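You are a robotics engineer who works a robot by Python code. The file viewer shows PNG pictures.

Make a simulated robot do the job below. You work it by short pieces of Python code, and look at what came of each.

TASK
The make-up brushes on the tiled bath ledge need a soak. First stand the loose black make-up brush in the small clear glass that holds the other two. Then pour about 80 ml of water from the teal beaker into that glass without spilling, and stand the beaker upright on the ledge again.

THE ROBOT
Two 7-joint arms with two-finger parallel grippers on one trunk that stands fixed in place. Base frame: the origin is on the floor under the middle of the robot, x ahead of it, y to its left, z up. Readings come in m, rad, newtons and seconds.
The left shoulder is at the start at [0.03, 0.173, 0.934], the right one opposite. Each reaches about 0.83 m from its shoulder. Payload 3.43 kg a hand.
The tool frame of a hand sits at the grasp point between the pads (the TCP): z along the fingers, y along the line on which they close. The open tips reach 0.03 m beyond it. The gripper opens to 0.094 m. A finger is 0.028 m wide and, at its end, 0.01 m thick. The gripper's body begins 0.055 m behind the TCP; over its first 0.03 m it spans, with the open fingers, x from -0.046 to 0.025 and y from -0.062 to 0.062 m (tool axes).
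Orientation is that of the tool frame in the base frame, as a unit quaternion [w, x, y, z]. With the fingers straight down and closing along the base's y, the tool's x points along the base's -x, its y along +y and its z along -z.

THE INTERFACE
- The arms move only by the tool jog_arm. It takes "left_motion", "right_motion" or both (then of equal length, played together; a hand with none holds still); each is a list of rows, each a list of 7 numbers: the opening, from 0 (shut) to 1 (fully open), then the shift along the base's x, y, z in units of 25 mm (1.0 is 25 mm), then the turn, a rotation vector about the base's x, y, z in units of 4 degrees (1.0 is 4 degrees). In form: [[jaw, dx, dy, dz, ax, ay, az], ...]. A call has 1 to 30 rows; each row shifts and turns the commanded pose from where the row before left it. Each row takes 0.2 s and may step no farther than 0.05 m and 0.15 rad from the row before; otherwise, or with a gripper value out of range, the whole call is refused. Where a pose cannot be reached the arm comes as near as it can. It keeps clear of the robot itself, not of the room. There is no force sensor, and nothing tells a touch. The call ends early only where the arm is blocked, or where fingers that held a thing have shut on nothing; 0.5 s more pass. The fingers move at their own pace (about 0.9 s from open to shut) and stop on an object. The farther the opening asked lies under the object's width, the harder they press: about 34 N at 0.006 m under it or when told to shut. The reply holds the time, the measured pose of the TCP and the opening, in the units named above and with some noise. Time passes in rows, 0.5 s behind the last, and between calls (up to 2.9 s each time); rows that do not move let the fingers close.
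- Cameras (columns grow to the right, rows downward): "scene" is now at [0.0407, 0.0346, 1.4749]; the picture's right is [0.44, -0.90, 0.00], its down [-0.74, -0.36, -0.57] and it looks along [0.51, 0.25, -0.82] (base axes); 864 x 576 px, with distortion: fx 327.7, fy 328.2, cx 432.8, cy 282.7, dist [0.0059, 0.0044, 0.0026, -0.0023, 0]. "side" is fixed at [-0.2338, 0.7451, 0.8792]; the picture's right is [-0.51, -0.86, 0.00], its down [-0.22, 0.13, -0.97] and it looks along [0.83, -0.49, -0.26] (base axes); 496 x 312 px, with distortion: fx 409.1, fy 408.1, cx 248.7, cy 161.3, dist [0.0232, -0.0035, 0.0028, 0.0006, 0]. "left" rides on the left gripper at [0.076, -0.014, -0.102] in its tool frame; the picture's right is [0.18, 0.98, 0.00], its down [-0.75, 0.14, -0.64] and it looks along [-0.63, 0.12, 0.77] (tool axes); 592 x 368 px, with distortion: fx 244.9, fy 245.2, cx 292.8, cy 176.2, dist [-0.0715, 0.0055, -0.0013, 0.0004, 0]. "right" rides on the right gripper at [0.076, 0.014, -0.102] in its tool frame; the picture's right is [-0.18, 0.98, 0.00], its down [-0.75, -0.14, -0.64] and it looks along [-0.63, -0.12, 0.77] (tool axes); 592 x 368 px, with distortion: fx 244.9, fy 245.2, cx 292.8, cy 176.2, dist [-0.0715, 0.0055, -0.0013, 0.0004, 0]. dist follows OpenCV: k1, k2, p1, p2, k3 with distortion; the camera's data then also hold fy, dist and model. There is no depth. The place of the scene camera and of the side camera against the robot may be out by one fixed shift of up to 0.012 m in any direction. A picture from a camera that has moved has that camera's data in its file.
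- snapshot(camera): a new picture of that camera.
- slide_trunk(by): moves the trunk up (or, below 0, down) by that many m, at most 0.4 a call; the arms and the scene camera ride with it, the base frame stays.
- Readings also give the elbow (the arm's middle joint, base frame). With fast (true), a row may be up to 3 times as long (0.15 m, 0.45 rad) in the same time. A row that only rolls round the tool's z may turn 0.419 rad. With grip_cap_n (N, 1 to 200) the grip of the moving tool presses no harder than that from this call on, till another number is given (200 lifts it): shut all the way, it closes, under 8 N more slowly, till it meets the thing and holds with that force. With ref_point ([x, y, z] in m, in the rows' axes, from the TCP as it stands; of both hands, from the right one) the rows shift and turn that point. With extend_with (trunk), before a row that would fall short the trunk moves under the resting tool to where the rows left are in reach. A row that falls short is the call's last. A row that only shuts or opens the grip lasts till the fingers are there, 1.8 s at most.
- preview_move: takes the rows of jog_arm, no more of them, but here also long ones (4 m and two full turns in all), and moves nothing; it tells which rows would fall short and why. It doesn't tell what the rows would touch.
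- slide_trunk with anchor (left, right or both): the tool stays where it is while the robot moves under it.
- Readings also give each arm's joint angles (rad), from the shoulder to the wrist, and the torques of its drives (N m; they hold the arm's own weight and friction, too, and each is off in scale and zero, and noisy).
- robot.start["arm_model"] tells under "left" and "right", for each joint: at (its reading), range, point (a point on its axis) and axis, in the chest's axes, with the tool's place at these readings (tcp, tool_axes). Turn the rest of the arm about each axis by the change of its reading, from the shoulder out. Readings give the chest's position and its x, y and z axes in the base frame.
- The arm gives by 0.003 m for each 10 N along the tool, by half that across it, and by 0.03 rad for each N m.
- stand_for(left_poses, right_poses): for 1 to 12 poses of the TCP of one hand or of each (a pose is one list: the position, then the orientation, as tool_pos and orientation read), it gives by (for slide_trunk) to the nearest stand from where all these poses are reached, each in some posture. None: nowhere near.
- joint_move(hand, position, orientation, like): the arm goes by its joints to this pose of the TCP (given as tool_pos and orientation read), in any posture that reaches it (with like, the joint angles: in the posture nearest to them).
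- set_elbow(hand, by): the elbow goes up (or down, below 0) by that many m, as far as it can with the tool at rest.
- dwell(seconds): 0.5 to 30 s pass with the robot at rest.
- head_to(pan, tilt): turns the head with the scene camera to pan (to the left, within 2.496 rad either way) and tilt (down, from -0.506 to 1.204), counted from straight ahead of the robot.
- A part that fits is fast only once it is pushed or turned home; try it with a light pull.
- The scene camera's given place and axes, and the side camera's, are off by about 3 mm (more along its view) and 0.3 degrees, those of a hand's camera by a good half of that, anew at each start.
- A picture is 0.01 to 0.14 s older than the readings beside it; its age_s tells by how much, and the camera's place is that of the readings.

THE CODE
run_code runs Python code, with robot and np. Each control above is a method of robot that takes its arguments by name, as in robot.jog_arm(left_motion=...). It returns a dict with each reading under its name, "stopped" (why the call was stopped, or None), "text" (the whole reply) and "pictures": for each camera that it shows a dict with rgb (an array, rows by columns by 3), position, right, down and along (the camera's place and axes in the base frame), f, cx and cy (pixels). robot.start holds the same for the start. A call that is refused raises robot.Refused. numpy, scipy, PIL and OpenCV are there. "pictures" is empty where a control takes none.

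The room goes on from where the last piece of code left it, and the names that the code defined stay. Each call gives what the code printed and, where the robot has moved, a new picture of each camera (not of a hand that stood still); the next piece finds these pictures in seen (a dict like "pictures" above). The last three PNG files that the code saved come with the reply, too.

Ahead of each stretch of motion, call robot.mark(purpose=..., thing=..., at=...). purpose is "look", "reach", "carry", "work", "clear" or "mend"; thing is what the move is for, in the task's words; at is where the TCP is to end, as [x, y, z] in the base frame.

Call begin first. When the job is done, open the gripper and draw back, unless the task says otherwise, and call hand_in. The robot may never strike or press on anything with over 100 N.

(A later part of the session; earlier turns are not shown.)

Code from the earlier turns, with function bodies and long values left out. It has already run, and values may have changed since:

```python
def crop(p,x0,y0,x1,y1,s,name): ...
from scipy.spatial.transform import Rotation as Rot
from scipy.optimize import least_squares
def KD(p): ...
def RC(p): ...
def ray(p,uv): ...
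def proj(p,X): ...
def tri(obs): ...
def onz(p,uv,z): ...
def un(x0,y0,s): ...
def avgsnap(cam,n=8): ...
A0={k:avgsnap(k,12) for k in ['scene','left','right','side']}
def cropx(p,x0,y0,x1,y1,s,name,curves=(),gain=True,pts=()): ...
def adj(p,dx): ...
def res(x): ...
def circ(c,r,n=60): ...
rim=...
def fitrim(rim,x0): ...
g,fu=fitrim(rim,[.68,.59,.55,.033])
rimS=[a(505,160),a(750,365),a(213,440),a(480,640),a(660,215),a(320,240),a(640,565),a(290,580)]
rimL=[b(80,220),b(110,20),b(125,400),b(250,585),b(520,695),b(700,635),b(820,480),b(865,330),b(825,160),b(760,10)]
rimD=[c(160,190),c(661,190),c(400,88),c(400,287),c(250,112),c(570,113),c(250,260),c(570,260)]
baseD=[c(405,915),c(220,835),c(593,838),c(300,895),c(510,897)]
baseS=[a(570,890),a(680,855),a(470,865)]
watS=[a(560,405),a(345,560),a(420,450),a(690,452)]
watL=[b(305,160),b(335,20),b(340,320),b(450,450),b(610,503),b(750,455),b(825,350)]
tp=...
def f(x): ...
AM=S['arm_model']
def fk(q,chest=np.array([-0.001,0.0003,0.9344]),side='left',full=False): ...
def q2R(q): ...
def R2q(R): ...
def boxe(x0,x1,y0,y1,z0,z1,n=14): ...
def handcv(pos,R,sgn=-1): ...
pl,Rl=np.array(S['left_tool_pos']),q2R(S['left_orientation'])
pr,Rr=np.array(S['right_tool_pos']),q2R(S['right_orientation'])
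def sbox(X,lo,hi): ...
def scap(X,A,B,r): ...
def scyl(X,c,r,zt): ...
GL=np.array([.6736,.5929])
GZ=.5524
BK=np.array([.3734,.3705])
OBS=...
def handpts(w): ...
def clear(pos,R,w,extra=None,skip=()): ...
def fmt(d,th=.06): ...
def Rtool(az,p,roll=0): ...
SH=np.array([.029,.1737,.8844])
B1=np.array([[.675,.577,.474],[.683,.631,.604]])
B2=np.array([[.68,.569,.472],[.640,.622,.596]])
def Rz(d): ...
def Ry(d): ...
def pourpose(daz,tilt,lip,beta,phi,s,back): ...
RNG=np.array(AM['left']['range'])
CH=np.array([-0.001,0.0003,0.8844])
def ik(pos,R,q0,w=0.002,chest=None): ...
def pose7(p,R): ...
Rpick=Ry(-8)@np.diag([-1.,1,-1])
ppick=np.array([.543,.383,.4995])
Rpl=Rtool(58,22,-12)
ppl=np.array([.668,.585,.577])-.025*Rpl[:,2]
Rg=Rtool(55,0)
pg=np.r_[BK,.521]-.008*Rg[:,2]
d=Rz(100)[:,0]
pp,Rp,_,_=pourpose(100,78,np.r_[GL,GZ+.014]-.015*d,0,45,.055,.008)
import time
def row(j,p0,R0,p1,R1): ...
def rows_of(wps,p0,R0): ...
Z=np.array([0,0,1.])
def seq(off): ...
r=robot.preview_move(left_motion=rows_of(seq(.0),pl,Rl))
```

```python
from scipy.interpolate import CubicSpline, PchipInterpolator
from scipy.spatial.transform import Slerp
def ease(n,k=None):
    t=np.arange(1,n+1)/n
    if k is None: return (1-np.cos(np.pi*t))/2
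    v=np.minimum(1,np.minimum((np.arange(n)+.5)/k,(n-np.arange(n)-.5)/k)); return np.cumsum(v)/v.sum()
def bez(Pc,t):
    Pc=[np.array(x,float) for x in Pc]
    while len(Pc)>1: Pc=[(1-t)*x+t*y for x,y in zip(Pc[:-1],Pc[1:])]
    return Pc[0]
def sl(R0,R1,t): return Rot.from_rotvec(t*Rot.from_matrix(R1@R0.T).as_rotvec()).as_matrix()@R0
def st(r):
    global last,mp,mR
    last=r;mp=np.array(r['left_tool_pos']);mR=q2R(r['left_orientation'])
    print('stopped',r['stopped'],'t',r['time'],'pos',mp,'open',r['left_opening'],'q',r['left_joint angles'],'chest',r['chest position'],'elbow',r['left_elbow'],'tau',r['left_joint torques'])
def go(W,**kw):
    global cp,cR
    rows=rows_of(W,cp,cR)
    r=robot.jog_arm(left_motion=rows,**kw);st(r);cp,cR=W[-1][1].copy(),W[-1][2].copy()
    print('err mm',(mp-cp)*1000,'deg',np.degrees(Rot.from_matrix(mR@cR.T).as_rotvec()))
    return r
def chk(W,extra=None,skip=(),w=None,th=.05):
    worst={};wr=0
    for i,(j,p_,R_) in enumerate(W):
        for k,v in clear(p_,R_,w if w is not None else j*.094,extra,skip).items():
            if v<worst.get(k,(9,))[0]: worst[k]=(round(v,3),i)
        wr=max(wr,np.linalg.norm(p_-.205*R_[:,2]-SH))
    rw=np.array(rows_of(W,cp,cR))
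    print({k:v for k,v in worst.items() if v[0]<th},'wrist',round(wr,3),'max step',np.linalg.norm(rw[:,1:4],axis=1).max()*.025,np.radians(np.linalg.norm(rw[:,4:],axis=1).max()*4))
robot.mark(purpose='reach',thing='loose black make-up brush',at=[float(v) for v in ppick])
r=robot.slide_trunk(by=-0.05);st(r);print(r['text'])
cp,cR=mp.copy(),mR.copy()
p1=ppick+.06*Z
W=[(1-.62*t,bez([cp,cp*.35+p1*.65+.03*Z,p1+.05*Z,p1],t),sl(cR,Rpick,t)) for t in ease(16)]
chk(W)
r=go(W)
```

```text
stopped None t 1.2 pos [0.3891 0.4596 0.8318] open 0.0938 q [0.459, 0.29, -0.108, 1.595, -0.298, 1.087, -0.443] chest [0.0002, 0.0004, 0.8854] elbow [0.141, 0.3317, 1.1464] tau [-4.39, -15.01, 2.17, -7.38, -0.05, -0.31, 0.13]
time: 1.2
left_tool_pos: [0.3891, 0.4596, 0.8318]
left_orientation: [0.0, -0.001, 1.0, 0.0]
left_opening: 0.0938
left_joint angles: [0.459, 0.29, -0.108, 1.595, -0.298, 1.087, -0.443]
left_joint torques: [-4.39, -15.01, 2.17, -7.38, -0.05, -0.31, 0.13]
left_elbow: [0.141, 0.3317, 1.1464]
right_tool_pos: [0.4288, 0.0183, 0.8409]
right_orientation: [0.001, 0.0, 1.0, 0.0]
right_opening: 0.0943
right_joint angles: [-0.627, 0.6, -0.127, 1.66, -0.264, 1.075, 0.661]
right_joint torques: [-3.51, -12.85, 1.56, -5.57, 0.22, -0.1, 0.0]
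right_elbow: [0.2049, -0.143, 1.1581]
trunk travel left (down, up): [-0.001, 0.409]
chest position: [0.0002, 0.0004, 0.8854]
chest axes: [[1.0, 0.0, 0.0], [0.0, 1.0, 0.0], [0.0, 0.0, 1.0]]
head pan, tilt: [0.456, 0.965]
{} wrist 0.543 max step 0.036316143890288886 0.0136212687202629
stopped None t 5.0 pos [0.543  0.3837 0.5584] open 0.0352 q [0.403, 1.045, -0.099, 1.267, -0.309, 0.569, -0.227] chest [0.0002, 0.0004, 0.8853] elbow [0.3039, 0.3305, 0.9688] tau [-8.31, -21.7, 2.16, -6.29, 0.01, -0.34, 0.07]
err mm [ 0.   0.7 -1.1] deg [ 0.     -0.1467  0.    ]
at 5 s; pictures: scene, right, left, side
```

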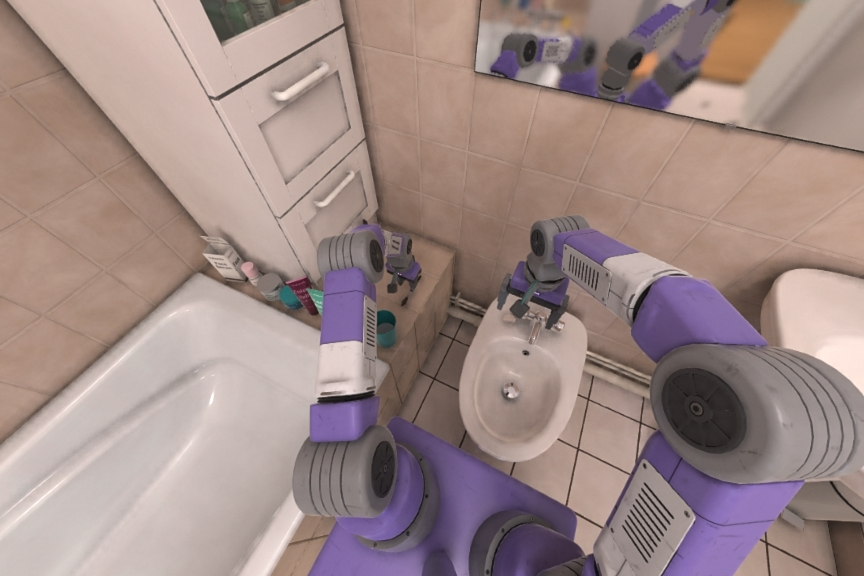

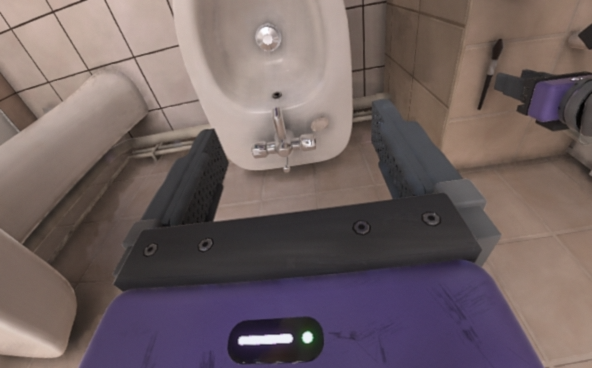

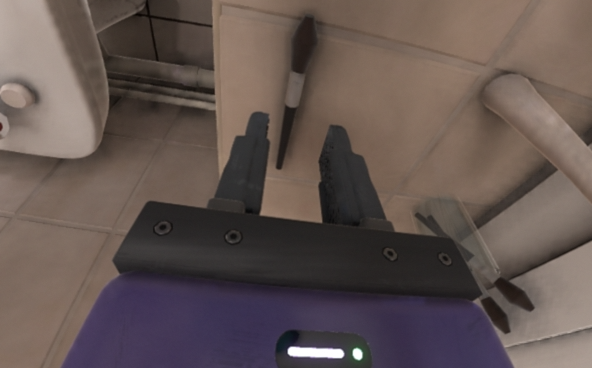

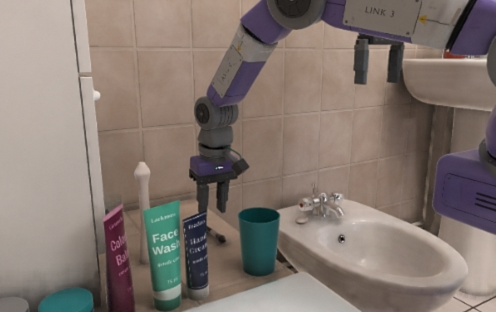

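```python
A1={k:avgsnap(k,10) for k in ['left','right','side']}
L1=A1['left'];print(L1['position'],mR.T@(L1['position']-mp))
def fing(pos,R,w): return np.r_[boxe(-.014,.014,w/2,w/2+.01,0,.03),boxe(-.014,.014,-w/2-.01,-w/2,0,.03)]@R.T+pos
bl=np.linspace([0.6362,0.3833,0.469],[0.4949,0.3832,0.4746],30)
cropx(L1,230,0,370,190,6,'a.png',[bl,fing(mp,mR,.0352)])
cropx(L1,395,180,545,345,7,'b.png',[circ(g[:3],g[3]),circ([g[0],g[1],0.467],.03),np.linspace(*B1,30),np.linspace(*B2,30)])
cropx(A1['right'],455,25,555,125,10,'c.png',[bl,fing(mp,mR,.0352)])
```

```text
[0.4535 0.3701 0.6504] [ 0.0756 -0.0136 -0.1038]
at 5 s; pictures: a.png, b.png, c.png
```

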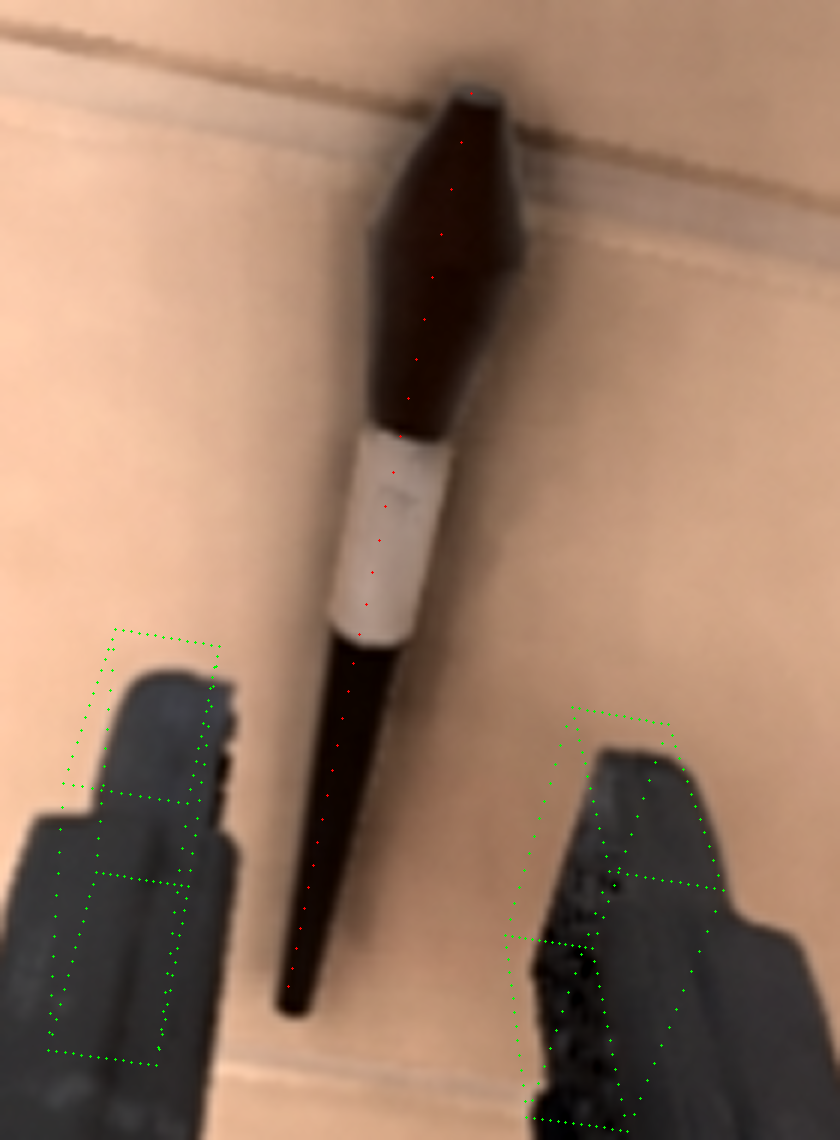

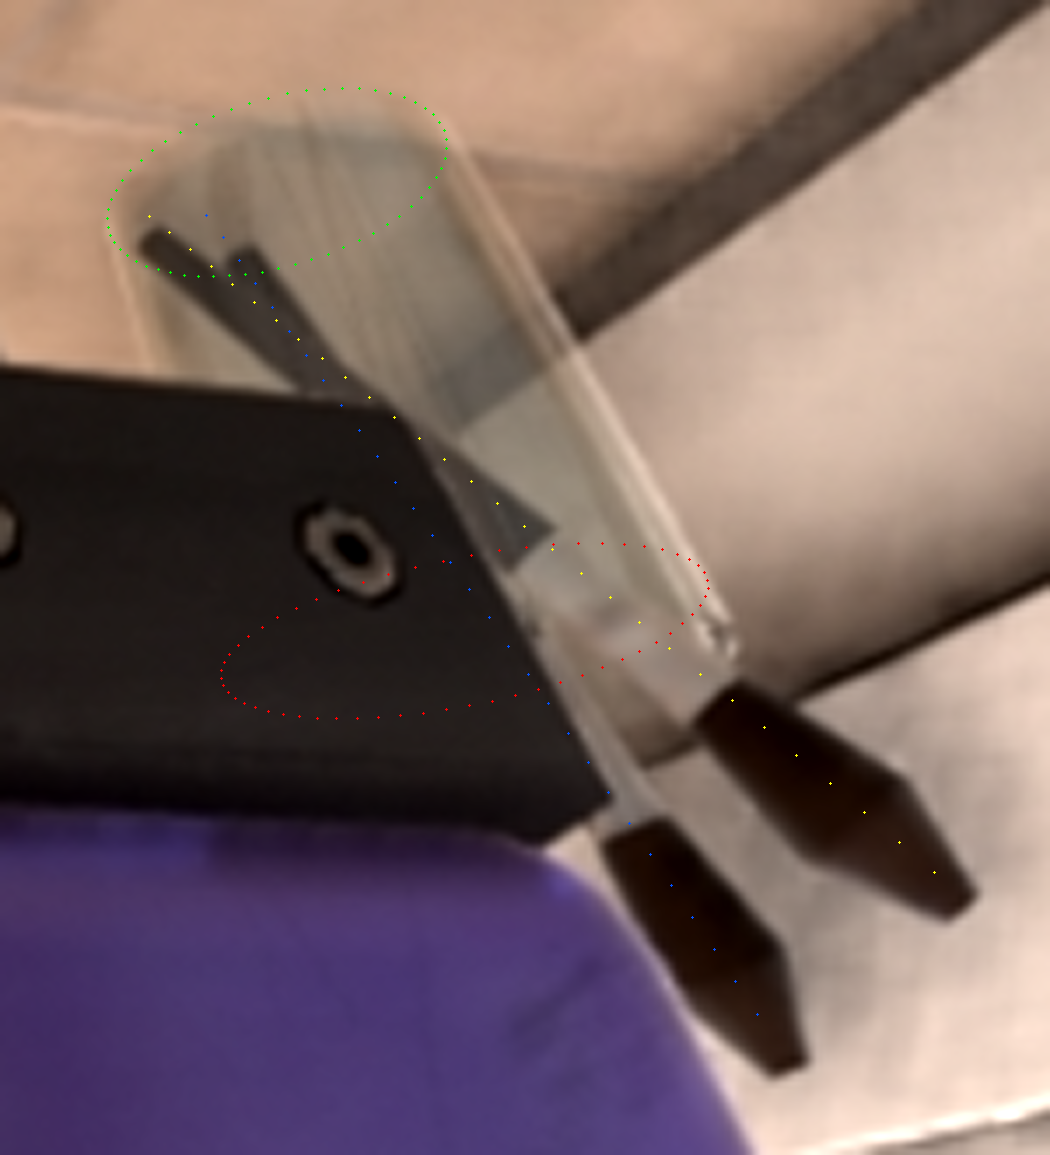

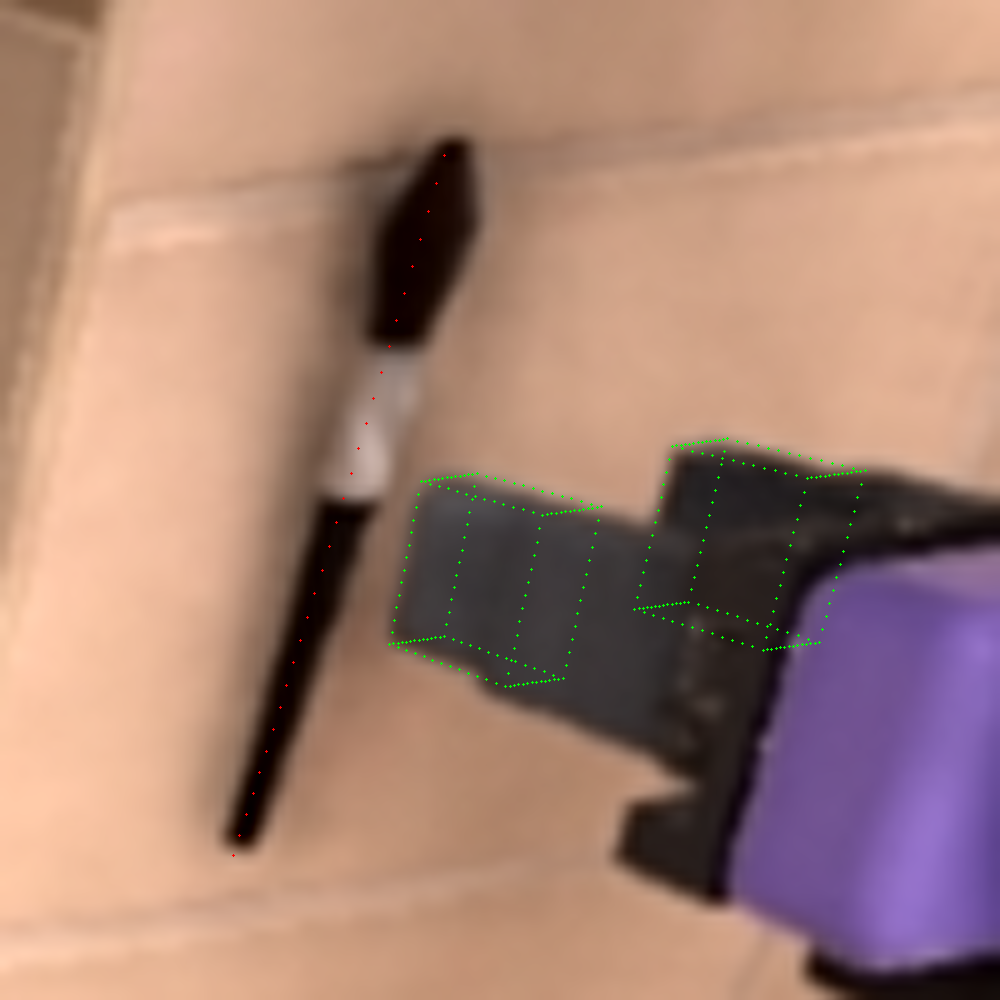

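```python
s6=un(290,200,6);l5=un(190,0,5);r6=un(432,0,6);s16=un(345,220,16);l14=un(295,140,14);r14=un(522,75,14)
m6=un(230,0,6);m7=un(395,180,7);n10=un(455,25,10)
V={'s':(A0['scene'],'s',np.eye(3)),'d':(A0['side'],'d',np.eye(3)),'l0':(A0['left'],'l',Rl),'r0':(A0['right'],'r',Rr),'l1':(L1,'l',mR.copy()),'r1':(A1['right'],'r',Rr)}
OB={'end':{'s':s6(787,502),'l0':l5(264,687),'r0':r6(206,600),'l1':m6(293,1010),'r1':n10(240,847)},
'tip':{'s':s6(679,680),'l0':l5(283,403),'r0':r6(311,206),'l1':m6(478,95),'r1':n10(456,139)},
'fh':{'s':s6(733,593),'l0':l5(273,545),'r0':r6(259,399),'l1':m6(371,625),'r1':n10(353,495)},
'bf':{'l0':l5(279,484),'r0':r6(285,313),'l1':m6(409,425),'r1':n10(394,343)},
'c1':{'s':s6(478,587),'l0':l5(607,474),'r0':r6(697,172)},
'c2':{'s':s6(609,405),'l0':l5(537,762),'r0':r6(542,592)},
'b2end':{'s':s16(637,607),'l0':l14(240,332),'r0':r14(195,452),'l1':m7(150,240)},
'b1end':{'l0':l14(338,355),'l1':m7(238,255)},
'b1tip':{'s':s16(330,152),'l0':l14(662,890),'l1':m7(790,1068)},
'b2tip':{'s':s16(258,305),'l0':l14(712,668),'l1':m7(962,905)},
'b1bf':{'s':s16(400,275),'l0':l14(572,722),'r0':r14(972,712),'l1':m7(635,835)},
'b2bf':{'s':s16(375,392),'l0':l14(565,560),'r0':r14(972,505),'l1':m7(718,705)},
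'b2fh':{'s':s16(452,462),'l0':l14(445,485),'r0':r14(742,490),'l1':m7(535,552)},
'b1fh':{'s':s16(452,370),'l0':l14(492,608),'r0':r14(770,618)}}
for k in['green1','green2','blue2','red2','pale']: OB[k]={['s','l0','d'][i]:uv for i,uv in tp[k]}
FO=[('l1',mp.copy(),mR.copy(),.0352,1,-1,m6(236,683)),('l1',mp.copy(),mR.copy(),.0352,1,1,m6(600,748)),('l1',mp.copy(),mR.copy(),.0352,-1,1,m6(530,965)),
('l0',pl,Rl,.0938,1,-1,l5(137,517)),('l0',pl,Rl,.0938,1,1,l5(932,667)),('l0',pl,Rl,.0938,-1,1,l5(855,838)),('r1',mp.copy(),mR.copy(),.0352,1,1,n10(677,453))]
print(Rl.T@(A0['left']['position']-pl))
IDX={'s':0,'d':6,'l':12,'r':18}
def camof(x,v):
    p,k,R=V[v];dx=x[IDX[k]:IDX[k]+6];return adj(p,np.r_[R@dx[:3],R@dx[3:]])
def bundle():
    ks=list(OB)
    def f(x):
        C={v:camof(x,v) for v in V};r=[]
        for i,k in enumerate(ks):
            for v,uv in OB[k].items(): r+=list((proj(C[v],x[27+3*i:30+3*i])[0]-uv)/.5)
        for v,p_,R_,w,sx,sy,uv in FO:
            if v[0]=='l': p_=V[v][0]['position']-R_@np.array([.0764,-.0136,-.103])
            r+=list((proj(C[v],p_+R_@np.array([sx*(.014+x[24]),sy*(w/2+x[25]),.03+x[26]]))[0]-uv)/1.0)
        r+=list(x[:27]/np.array([.007]*3+[.005]*3+[.007]*3+[.005]*3+([.002]*3+[.003]*3)*2+[.001,.001,.001]))
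        return np.array(r)
    x0=np.r_[np.zeros(27),np.concatenate([tri([(V[v][0],uv) for v,uv in OB[k].items()])[0] for k in ks])]
    o=least_squares(f,x0,loss='soft_l1',x_scale=.002);print(o.x[:24].reshape(4,6),o.x[24:27],o.cost,len(o.fun))
    PT={k:o.x[27+3*i:30+3*i] for i,k in enumerate(ks)}
    for k in PT: print(k,PT[k])
    print(o.fun[-41:-27])
    return o.x,PT
BX,PT=bundle()
```

```text
[ 0.0784 -0.0117 -0.1034]
[[-0.0002  0.0075 -0.0049  0.0014  0.0053 -0.0029]
 [ 0.0001  0.0022 -0.0013 -0.0001 -0.0005  0.0034]
 [ 0.002  -0.0022  0.0012  0.0014 -0.0032  0.0014]
 [-0.0019  0.0004 -0.     -0.0008 -0.0021 -0.0091]] [-0.0001  0.0008 -0.0006] 27.568358130827864 173
end [0.6298 0.3813 0.4784]
tip [0.4915 0.3809 0.4824]
fh [0.5548 0.3812 0.48  ]
bf [0.5264 0.3809 0.4819]
c1 [0.4984 0.5181 0.4776]
c2 [0.6466 0.5166 0.4792]
b2end [0.674  0.5604 0.4803]
b1end [0.6761 0.5796 0.4798]
b1tip [0.6731 0.6206 0.6118]
b2tip [0.6365 0.6186 0.5996]
b1bf [0.6724 0.609  0.5802]
b2bf [0.6429 0.6003 0.5717]
b2fh [0.6494 0.5869 0.5477]
b1fh [0.6709 0.599  0.5526]
green1 [0.345  0.5904 0.647 ]
green2 [0.3574 0.5298 0.6483]
blue2 [0.3569 0.4837 0.621 ]
red2 [0.377  0.6154 0.6523]
pale [0.5095 0.5438 0.6777]
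[-0.9272  0.0747 -0.1664 -0.3015  0.052   0.4526  0.8545  1.9273  0.3968 -1.3405 -0.0203 -0.3464 -1.4661 -0.2323]
at 5 s; pictures: none, as the robot has not moved
```

```python
for k in['end','tip','fh','bf','b2end','b1tip','b2tip']:
    print(k,'l0+l1',*tri([(V[v][0],OB[k][v]) for v in('l0','l1')]), '| l1+r', *(tri([(V[v][0],OB[k][v]) for v in('l1','r0')]) if 'r0' in OB[k] else ()))
print(fk(last['left_joint angles'],np.array(last['chest position']))[0],mp)
cropx(A1['side'],180,150,260,255,10,'a.png',[bl,fing(mp,mR,.0352)])
cropx(L1,200,0,592,260,3,'b.png')
cropx(A0['left'],200,40,360,200,7,'c.png')
```

```text
end l0+l1 [0.6276 0.3842 0.4825] [0.0004 0.0004] | l1+r [0.6358 0.3833 0.4717] [0.0027 0.0027]
tip l0+l1 [0.4942 0.3837 0.4769] [0.0002 0.0002] | l1+r [0.4952 0.3841 0.4739] [0.0001 0.0001]
fh l0+l1 [0.5557 0.384  0.4808] [0.0003 0.0003] | l1+r [0.5601 0.3841 0.4711] [0.0016 0.0016]
bf l0+l1 [0.5308 0.384  0.4746] [0.0008 0.0008] | l1+r [0.5302 0.3837 0.4744] [0.0014 0.0014]
b2end l0+l1 [0.6747 0.5634 0.4809] [0.0007 0.0007] | l1+r [0.676  0.5611 0.4787] [0.0032 0.0032]
b1tip l0+l1 [0.6734 0.623  0.6126] [0.0007 0.0007] | l1+r
b2tip l0+l1 [0.6372 0.6212 0.6005] [0.0006 0.0006] | l1+r
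[0.5436 0.3847 0.5604] [0.543  0.3837 0.5584]
at 5 s; pictures: a.png, b.png, c.png
```

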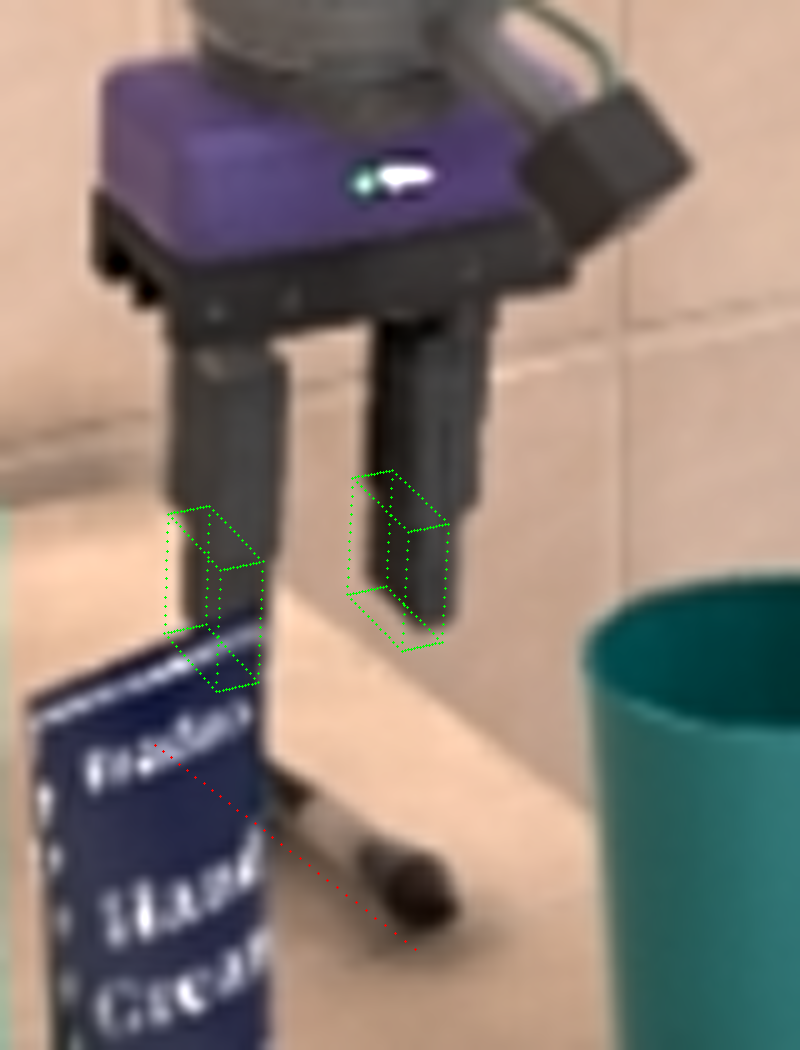

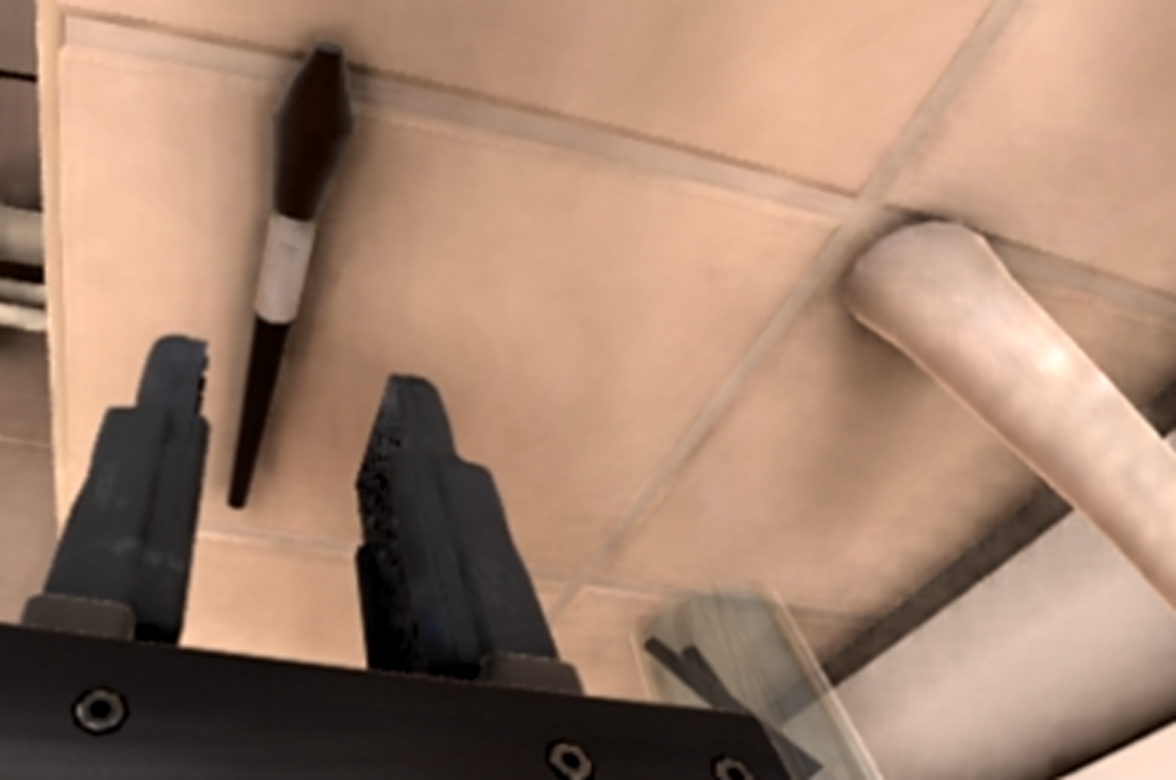

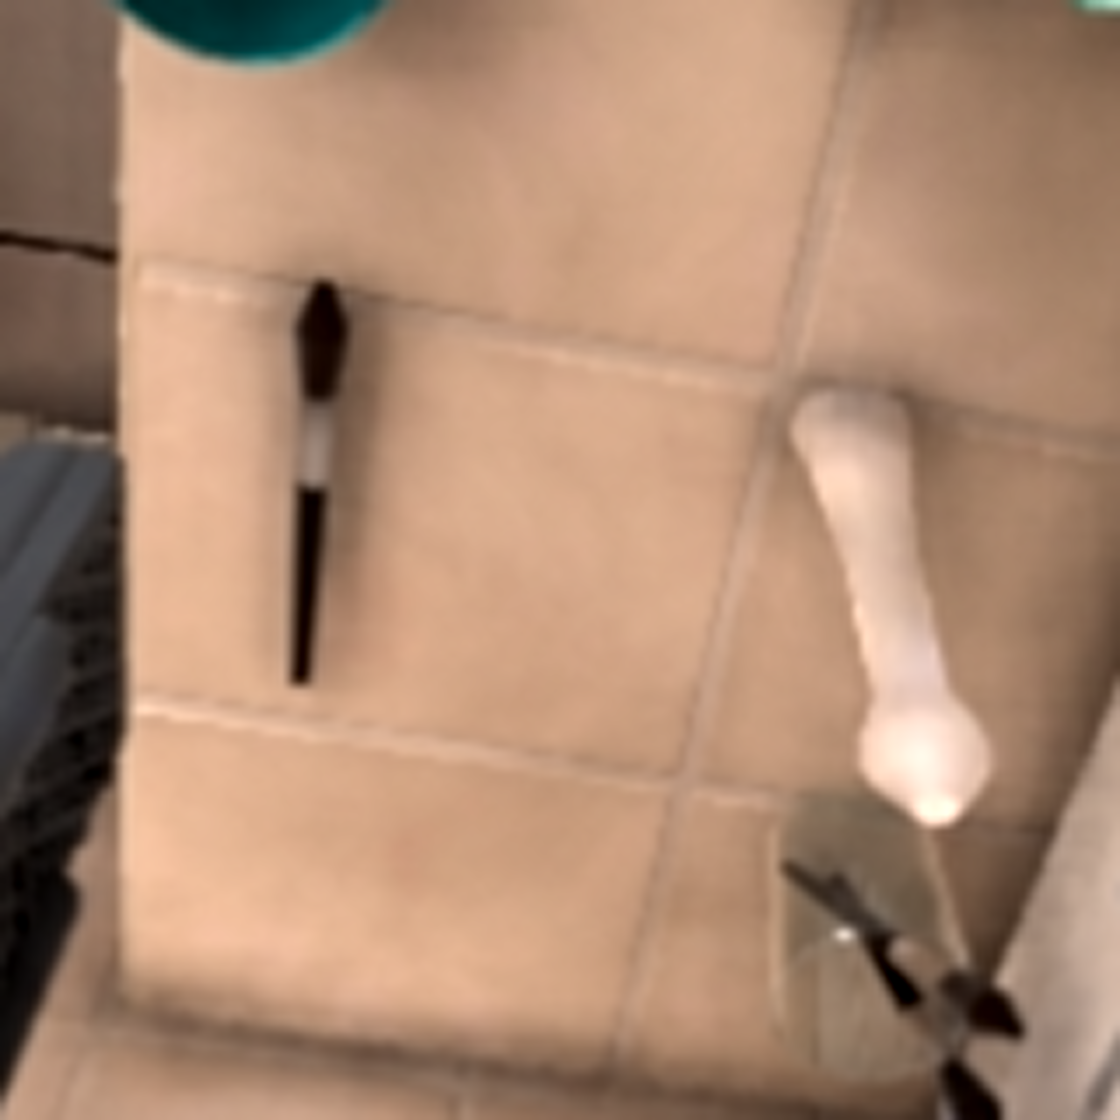

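```python
d10=un(180,150,10);m3=un(200,0,3);l7=un(200,40,7);d6=un(150,0,6);s8=un(270,145,8);s7=un(480,200,7)
OB['tip']['d']=d10(440,905);OB['fh']['d']=d10(297,797)
OB['c1']['l1']=m3(857,212);OB['c1']['l0']=l7(781,382);OB['c2']['l1']=m3(577,582);OB['c2']['l0']=l7(682,786)
OB['e1']={'l0':l7(143,275),'l1':m3(65,32),'r1':n10(108,228),'r0':r6(122,250)}
# (view, point in base frame, pixel) for finger tip centres
m1p,m1R=mp.copy(),mR.copy()
KP=[('d',m1p+m1R@[0,-.0226,.0295],d10(412,612)),('d',pl+Rl@[0,.052,.0295],d6(160,420)),('d',pl+Rl@[0,-.052,.0295],d6(511,414)),
('d',pr+Rr@[0,.052,.0295],d6(1274,364)),('d',pr+Rr@[0,-.052,.0295],d6(1473,361)),('r1',m1p+m1R@[0,-.0276,.0295],n10(408,563))]
def bundle(show=True):
    ks=list(OB)
    def f(x):
        C={v:camof(x,v) for v in V};r=[]
        for i,k in enumerate(ks):
            for v,uv in OB[k].items(): r+=list((proj(C[v],x[27+3*i:30+3*i])[0]-uv)/(.5 if v in('s','d','l0','r0','r1') else .8))
        for v,p_,R_,w,sx,sy,uv in FO:
            if v[0]=='l': p_=V[v][0]['position']-R_@np.array([.0764,-.0136,-.103])
            r+=list((proj(C[v],p_+R_@np.array([sx*(.014+x[24]),sy*(w/2+x[25]),.03+x[26]]))[0]-uv)/1.5)
        for v,X,uv in KP: r+=list((proj(C[v],X)[0]-uv)/.8)
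        r+=list(x[:27]/np.array([.007]*3+[.005]*3+[.007]*3+[.005]*3+([.002]*3+[.0035]*3)*2+[.001,.001,.001]))
        return np.array(r)
    x0=np.r_[np.zeros(27),np.concatenate([tri([(V[v][0],uv) for v,uv in OB[k].items()])[0] for k in ks])]
    o=least_squares(f,x0,loss='soft_l1',f_scale=2,x_scale=.002);print(o.x[:24].reshape(4,6),o.x[24:27],o.cost,len(o.fun))
    PT={k:o.x[27+3*i:30+3*i] for i,k in enumerate(ks)}
    sd=np.sqrt(np.diag(np.linalg.inv(o.jac.T@o.jac)))
    for i,k in enumerate(PT): print(k,PT[k],sd[27+3*i:30+3*i])
    print(o.fun[-27-2*len(KP):-27])
    return o.x,PT
BX,PT=bundle()
C={v:camof(BX,v) for v in V}
rim=[(C['s'],rim[0][1]),(C['l0'],rim[1][1]),(C['r0'],rim[2][1])]
g,fu=fitrim(rim,[.68,.59,.55,.033]);print(g,fu)
def f(x):
    cx,cy,zt,rt,rb,zw,ZL,rw=x
    d=lambda p,l,z,rr:[(np.linalg.norm(onz(p,uv,z)[:2]-[cx,cy])-rr)/0.001 for uv in l]
    return np.array(d(C['s'],rimS,zt,rt)+d(C['l0'],rimL,zt,rt)+d(C['d'],rimD,zt,rt)+d(C['d'],baseD,ZL,rb)+d(C['s'],baseS,ZL,rb)+d(C['s'],watS,zw,rw)+d(C['l0'],watL,zw,rw))
o=least_squares(f,[.38,.36,.57,.038,.03,.52,.467,.032]);print(o.x,o.fun)
cropx(C['l1'],395,180,545,345,7,'b.png',[circ(g[:3],g[3]),circ([g[0],g[1],0.474],.03)])
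```

```text
[[-0.001   0.0064 -0.0046  0.0011  0.0046 -0.0025]
 [-0.0022  0.0059  0.0017 -0.0005  0.0048 -0.0005]
 [ 0.0017 -0.0022  0.0012  0.0019 -0.003   0.0016]
 [-0.0017 -0.0002  0.0005  0.0006 -0.0045 -0.01  ]] [-0.0002  0.0007 -0.0006] 48.15402847359062 201
end [0.6308 0.3808 0.4772] [0.0014 0.0008 0.0018]
tip [0.4923 0.3808 0.4805] [0.0009 0.0006 0.0015]
fh [0.5559 0.381  0.4792] [0.0011 0.0007 0.0016]
bf [0.5274 0.3809 0.4797] [0.001  0.0007 0.0017]
c1 [0.5005 0.5188 0.4721] [0.0011 0.0014 0.0022]
c2 [0.6483 0.5163 0.476 ] [0.0018 0.0015 0.0022]
b2end [0.6747 0.5603 0.4795] [0.0018 0.0016 0.002 ]
b1end [0.6762 0.5791 0.4798] [0.0023 0.0019 0.0023]
b1tip [0.6732 0.6202 0.6116] [0.0015 0.0014 0.0013]
b2tip [0.6366 0.6182 0.5995] [0.0014 0.0014 0.0013]
b1bf [0.6725 0.6085 0.5797] [0.0017 0.0016 0.0014]
b2bf [0.6432 0.5999 0.5713] [0.0014 0.0014 0.0014]
b2fh [0.6496 0.5859 0.5478] [0.0015 0.0015 0.0015]
b1fh [0.6718 0.599  0.5514] [0.0018 0.0018 0.0022]
green1 [0.3453 0.5908 0.6453] [0.0011 0.0009 0.0015]
green2 [0.3577 0.5297 0.6467] [0.001  0.0008 0.0015]
blue2 [0.3572 0.4834 0.619 ] [0.001  0.0008 0.0015]
red2 [0.3775 0.6158 0.6506] [0.0011 0.001  0.0015]
pale [0.5105 0.5437 0.6759] [0.0016 0.0009 0.0016]
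e1 [0.5019 0.3255 0.4704] [0.0009 0.0006 0.0017]
[-0.6776 -1.753   1.0908  0.2544  0.2022 -0.0964 -0.1545  0.0248 -0.4787  0.0178 -1.1992  0.0444]
[0.6679 0.5873 0.5586 0.0348] [ 0.0012 -0.     -0.0009  0.0027  0.0021 -0.0005  0.0014  0.0006 -0.0009  0.0002 -0.0004  0.0001 -0.0026  0.001  -0.0027 -0.0012 -0.0002]
[0.3716 0.3684 0.581  0.0393 0.0319 0.5143 0.4717 0.0322] [ 1.1522  0.1906  1.323  -0.5016 -0.2828 -0.8669 -2.6089 -0.0561 -0.044   0.7912 -0.6517 -0.038   0.4926  0.4198  0.1979  1.3285 -0.5715  0.1662 -0.436
  0.3561  0.3216  1.1271 -1.1577  0.3061 -0.145  -0.8128  0.5793 -1.3001 -0.029  -0.4896 -0.2265  0.6836  1.2769 -0.4946 -0.0403 -0.6289 -0.0771  0.3479
 -0.0424  0.0985  0.2241  0.0645  0.1238  0.2285 -0.2986]
at 5 s; pictures: b.png
```

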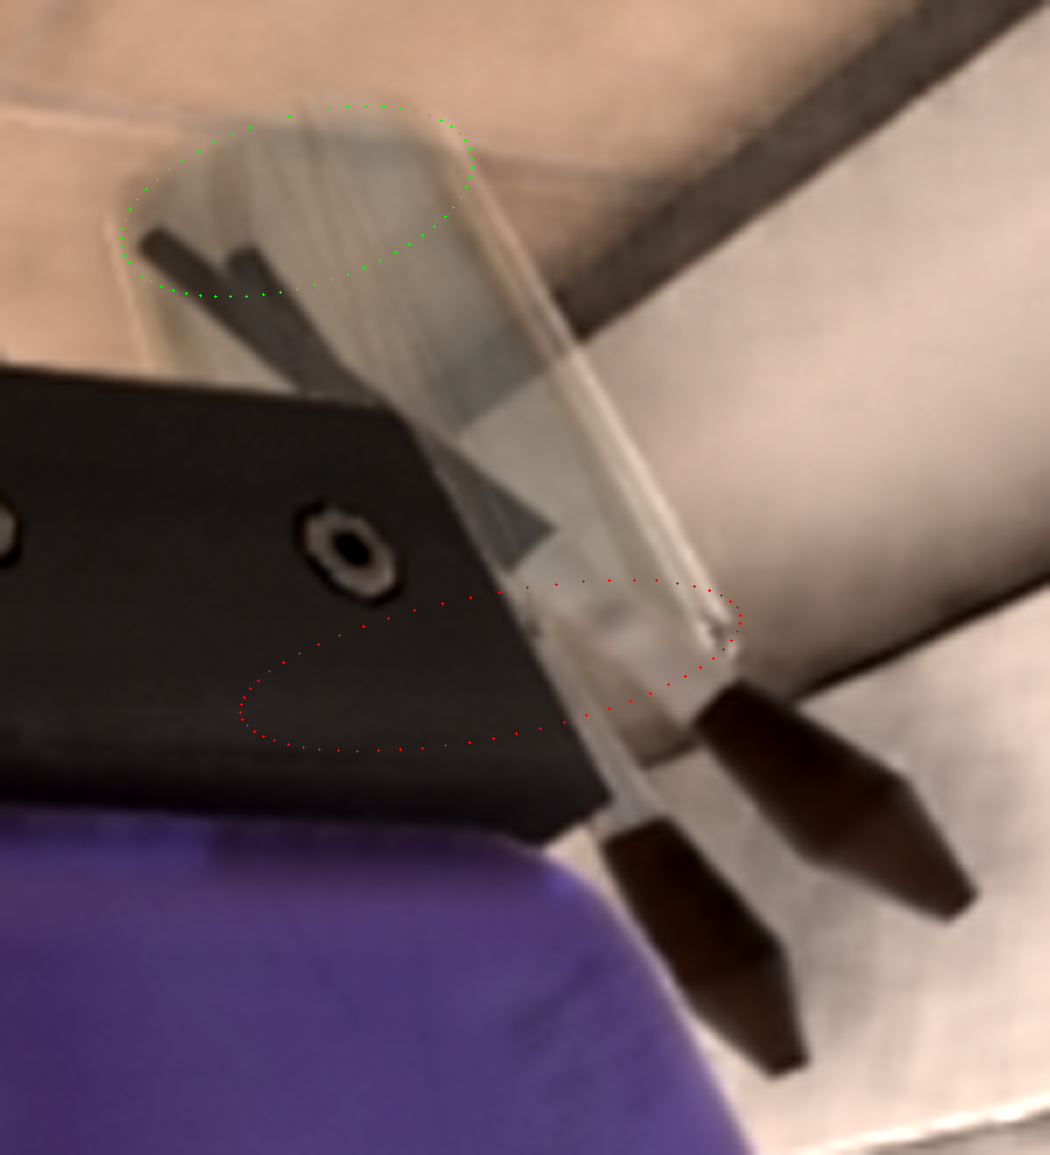

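```python
GL=np.array([.667,.586]);GZ=.560;BK=np.array([.3716,.3684]);ZL=.4725
SH=np.array([.0302,.1738,.8853]);CH=np.array([.0002,.0004,.8853])
B1=np.array([[.675,.577,.48],PT['b1tip']]);B2=np.array([PT['b2end'],PT['b2tip']])
OBS['ledge']=lambda X:sbox(X,[.31,.32,0],[.81,1.2,ZL])
OBS['pale']=lambda X:scap(X,[.5105,.544,.47],[.5105,.544,.66],.018)
OBS['wall']=lambda X:.793-X[:,0]
OBS['cab']=lambda X:sbox(X,[.418,.638,.5],[.81,1.2,2])
OBS['tubes']=lambda X:np.minimum(sbox(X,[.33,.481,.4],[.37,.535,.621]),sbox(X,[.33,.528,.4],[.385,.67,.652]))
Rpick=Ry(-4)@np.diag([-1.,1,-1]);ppick=np.array([.539,.3808,.5047])
robot.mark(purpose='reach',thing='loose black make-up brush',at=[float(v) for v in ppick])
W=[(.38,bez([cp,ppick+.025*Z,ppick],t),sl(cR,Rpick,t)) for t in ease(7)]
chk(W);r=go(W)
def hcam(p,R): return adj(p,np.r_[R@BX[12:15],R@BX[15:18]])
A2={k:avgsnap(k,8) for k in ['left','right','side']}
bl=np.linspace(PT['end'],PT['tip'],30)
cropx(hcam(A2['left'],mR),230,0,370,220,5,'a.png',[bl,fing(mp,mR,.0352)])
cropx(adj(A2['side'],BX[6:12]),180,170,260,255,10,'b.png',[bl,fing(mp,mR,.0352)])
cropx(adj(A2['right'],np.r_[Rr@BX[18:21],Rr@BX[21:24]]),455,25,555,125,10,'c.png',[bl,fing(mp,mR,.0352)])
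```

```text
{'ledge': (0.001, 6), 'beaker': (0.026, 6)} wrist 0.564 max step 0.012236385490152445 0.015534891808602172
stopped None t 6.7 pos [0.5382 0.382  0.5037] open 0.0352 q [0.424, 1.206, -0.106, 1.114, -0.307, 0.623, -0.234] chest [0.0002, 0.0004, 0.8853] elbow [0.3141, 0.329, 0.9144] tau [-8.04, -21.98, 1.61, -5.78, -0.05, -0.39, 0.09]
err mm [-0.8  1.2 -1. ] deg [-0.2291 -0.3567 -0.008 ]
at 7 s; pictures: scene, left, side, a.png, b.png, c.png
```

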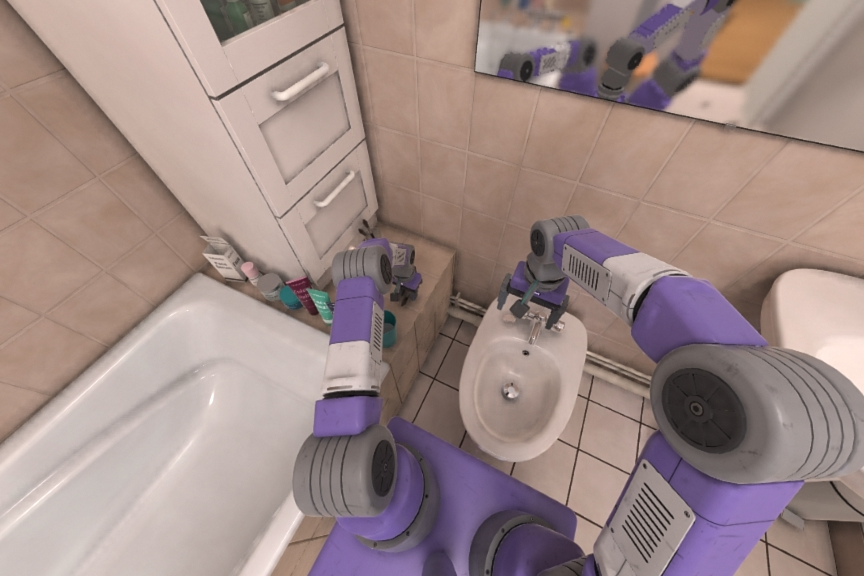

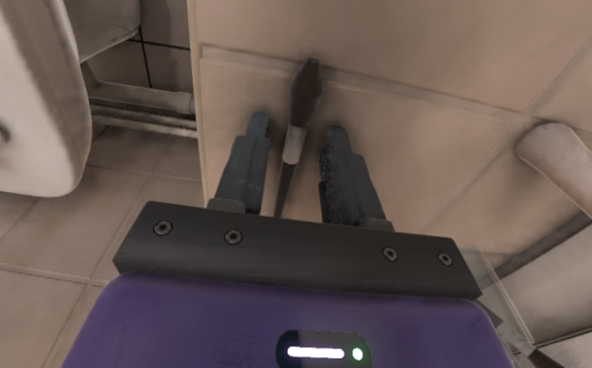

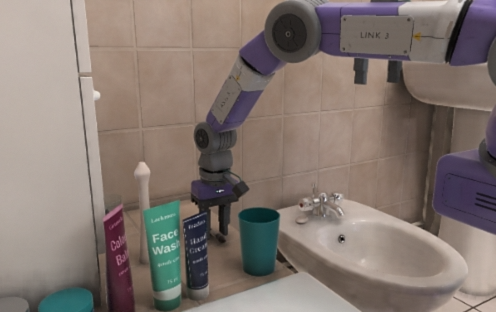

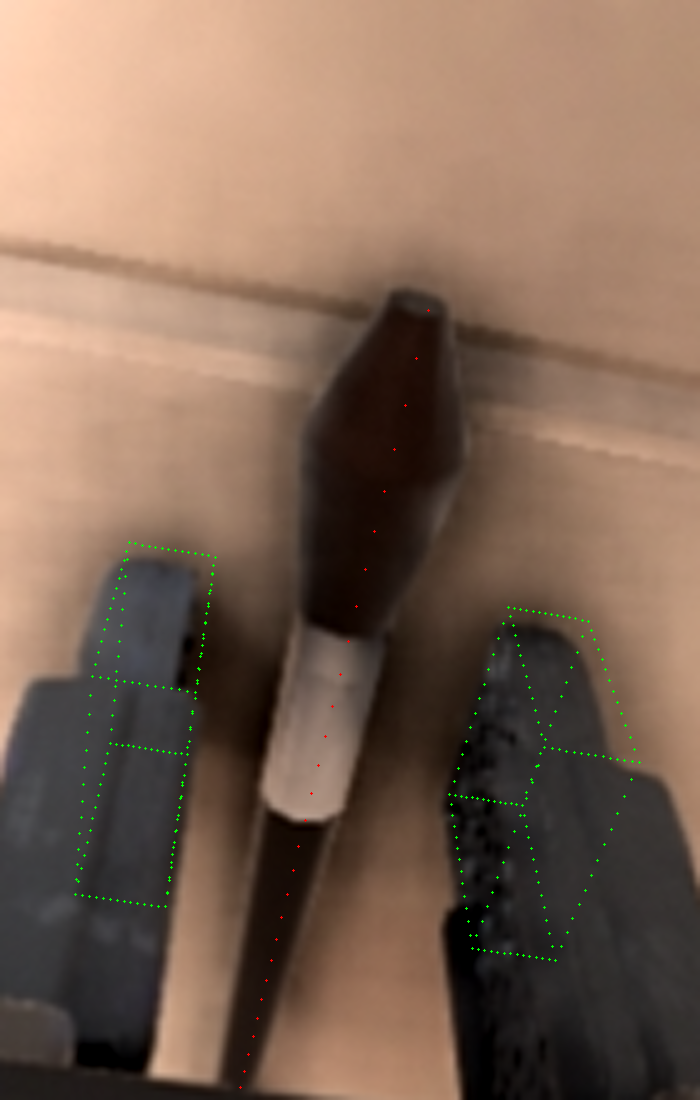

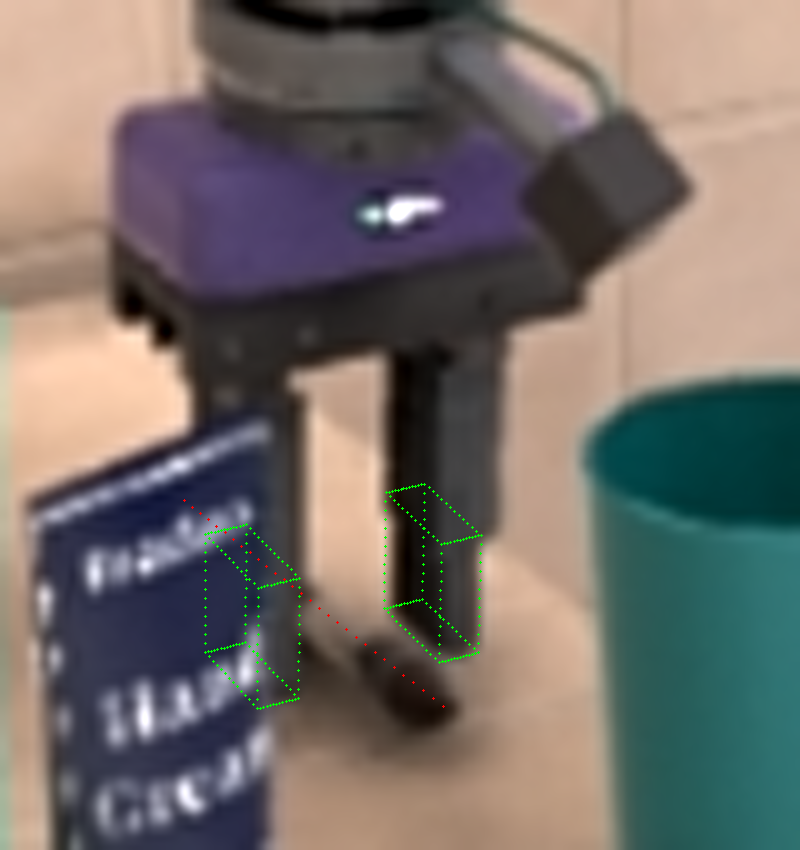

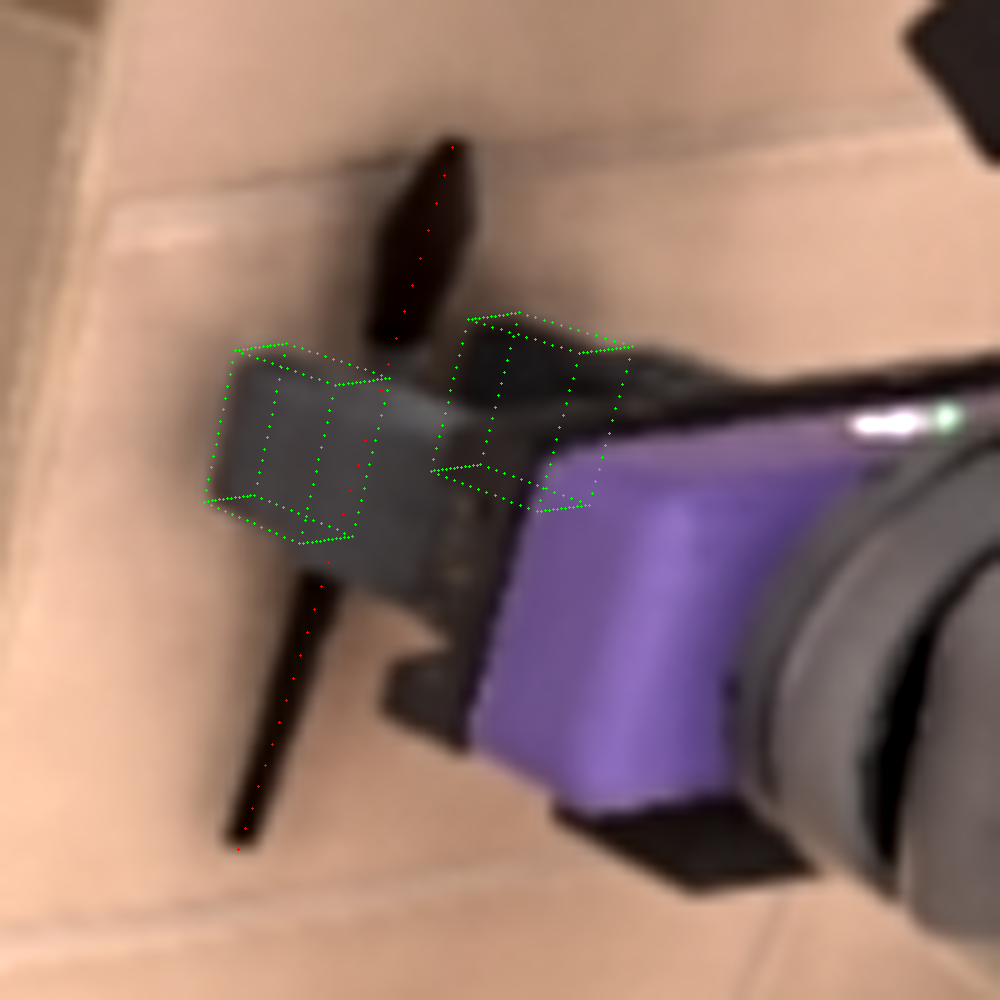

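```python
robot.mark(purpose='reach',thing='loose black make-up brush',at=[float(v) for v in ppick])
r=go([(0,cp,cR)],grip_cap_n=22)
tcp_true=np.array([.5386,.3812,.5043])
BRT=(np.linspace(PT['end'],PT['tip'],15)-tcp_true)@mR;BRT[:,1]=0;print(BRT[[0,-1]])
Rpl=Rtool(47,14,-6)
Gt=BRT[9];print(Gt)
ph=np.array([.686,.586,.675])-.07*Rz(55)[:,0]-Rpl@Gt
n=25;E=ease(n,4);Er=np.r_[0,0,ease(n-2,3)]
W=[(0,bez([cp,cp+.17*Z,np.array([.57,.41,.68]),ph],t),sl(cR,Rpl,u)) for t,u in zip(E,Er)]
chk(W,extra=BRT,w=.01,th=.08)
print([round(float((BRT@R_.T+p_)[:,2].min()),3) for j,p_,R_ in W])
print(robot.preview_move(left_motion=rows_of(W+[(0,np.array([.686,.586,.675])-Rpl@Gt,Rpl),(0,np.array([.686,.586,.578])-Rpl@Gt,Rpl)],cp,cR))['text'])
```

```text
stopped None t 8.6 pos [0.538  0.382  0.5036] open 0.0103 q [0.424, 1.206, -0.106, 1.114, -0.307, 0.621, -0.234] chest [0.0002, 0.0004, 0.8853] elbow [0.3141, 0.329, 0.9144] tau [-8.65, -22.24, 1.81, -6.04, -0.04, -0.3, 0.11]
err mm [-1.   1.2 -1.1] deg [-0.2291 -0.3567 -0.008 ]
[[-0.0899  0.      0.0341]
 [ 0.048   0.      0.0202]]
[-0.0012  0.      0.0252]
{'ledge': (0.004, 0), 'pale': (0.046, 24), 'glass': (0.049, 24), 'beaker': (0.028, 0)} wrist 0.563 max step 0.019074927350450105 0.12197613717763205
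[0.48, 0.489, 0.502, 0.519, 0.536, 0.549, 0.561, 0.57, 0.578, 0.584, 0.588, 0.591, 0.593, 0.594, 0.595, 0.594, 0.594, 0.592, 0.591, 0.59, 0.589, 0.588, 0.587, 0.587, 0.587]
every row is in reach
at 9 s; pictures: scene, left, side
```

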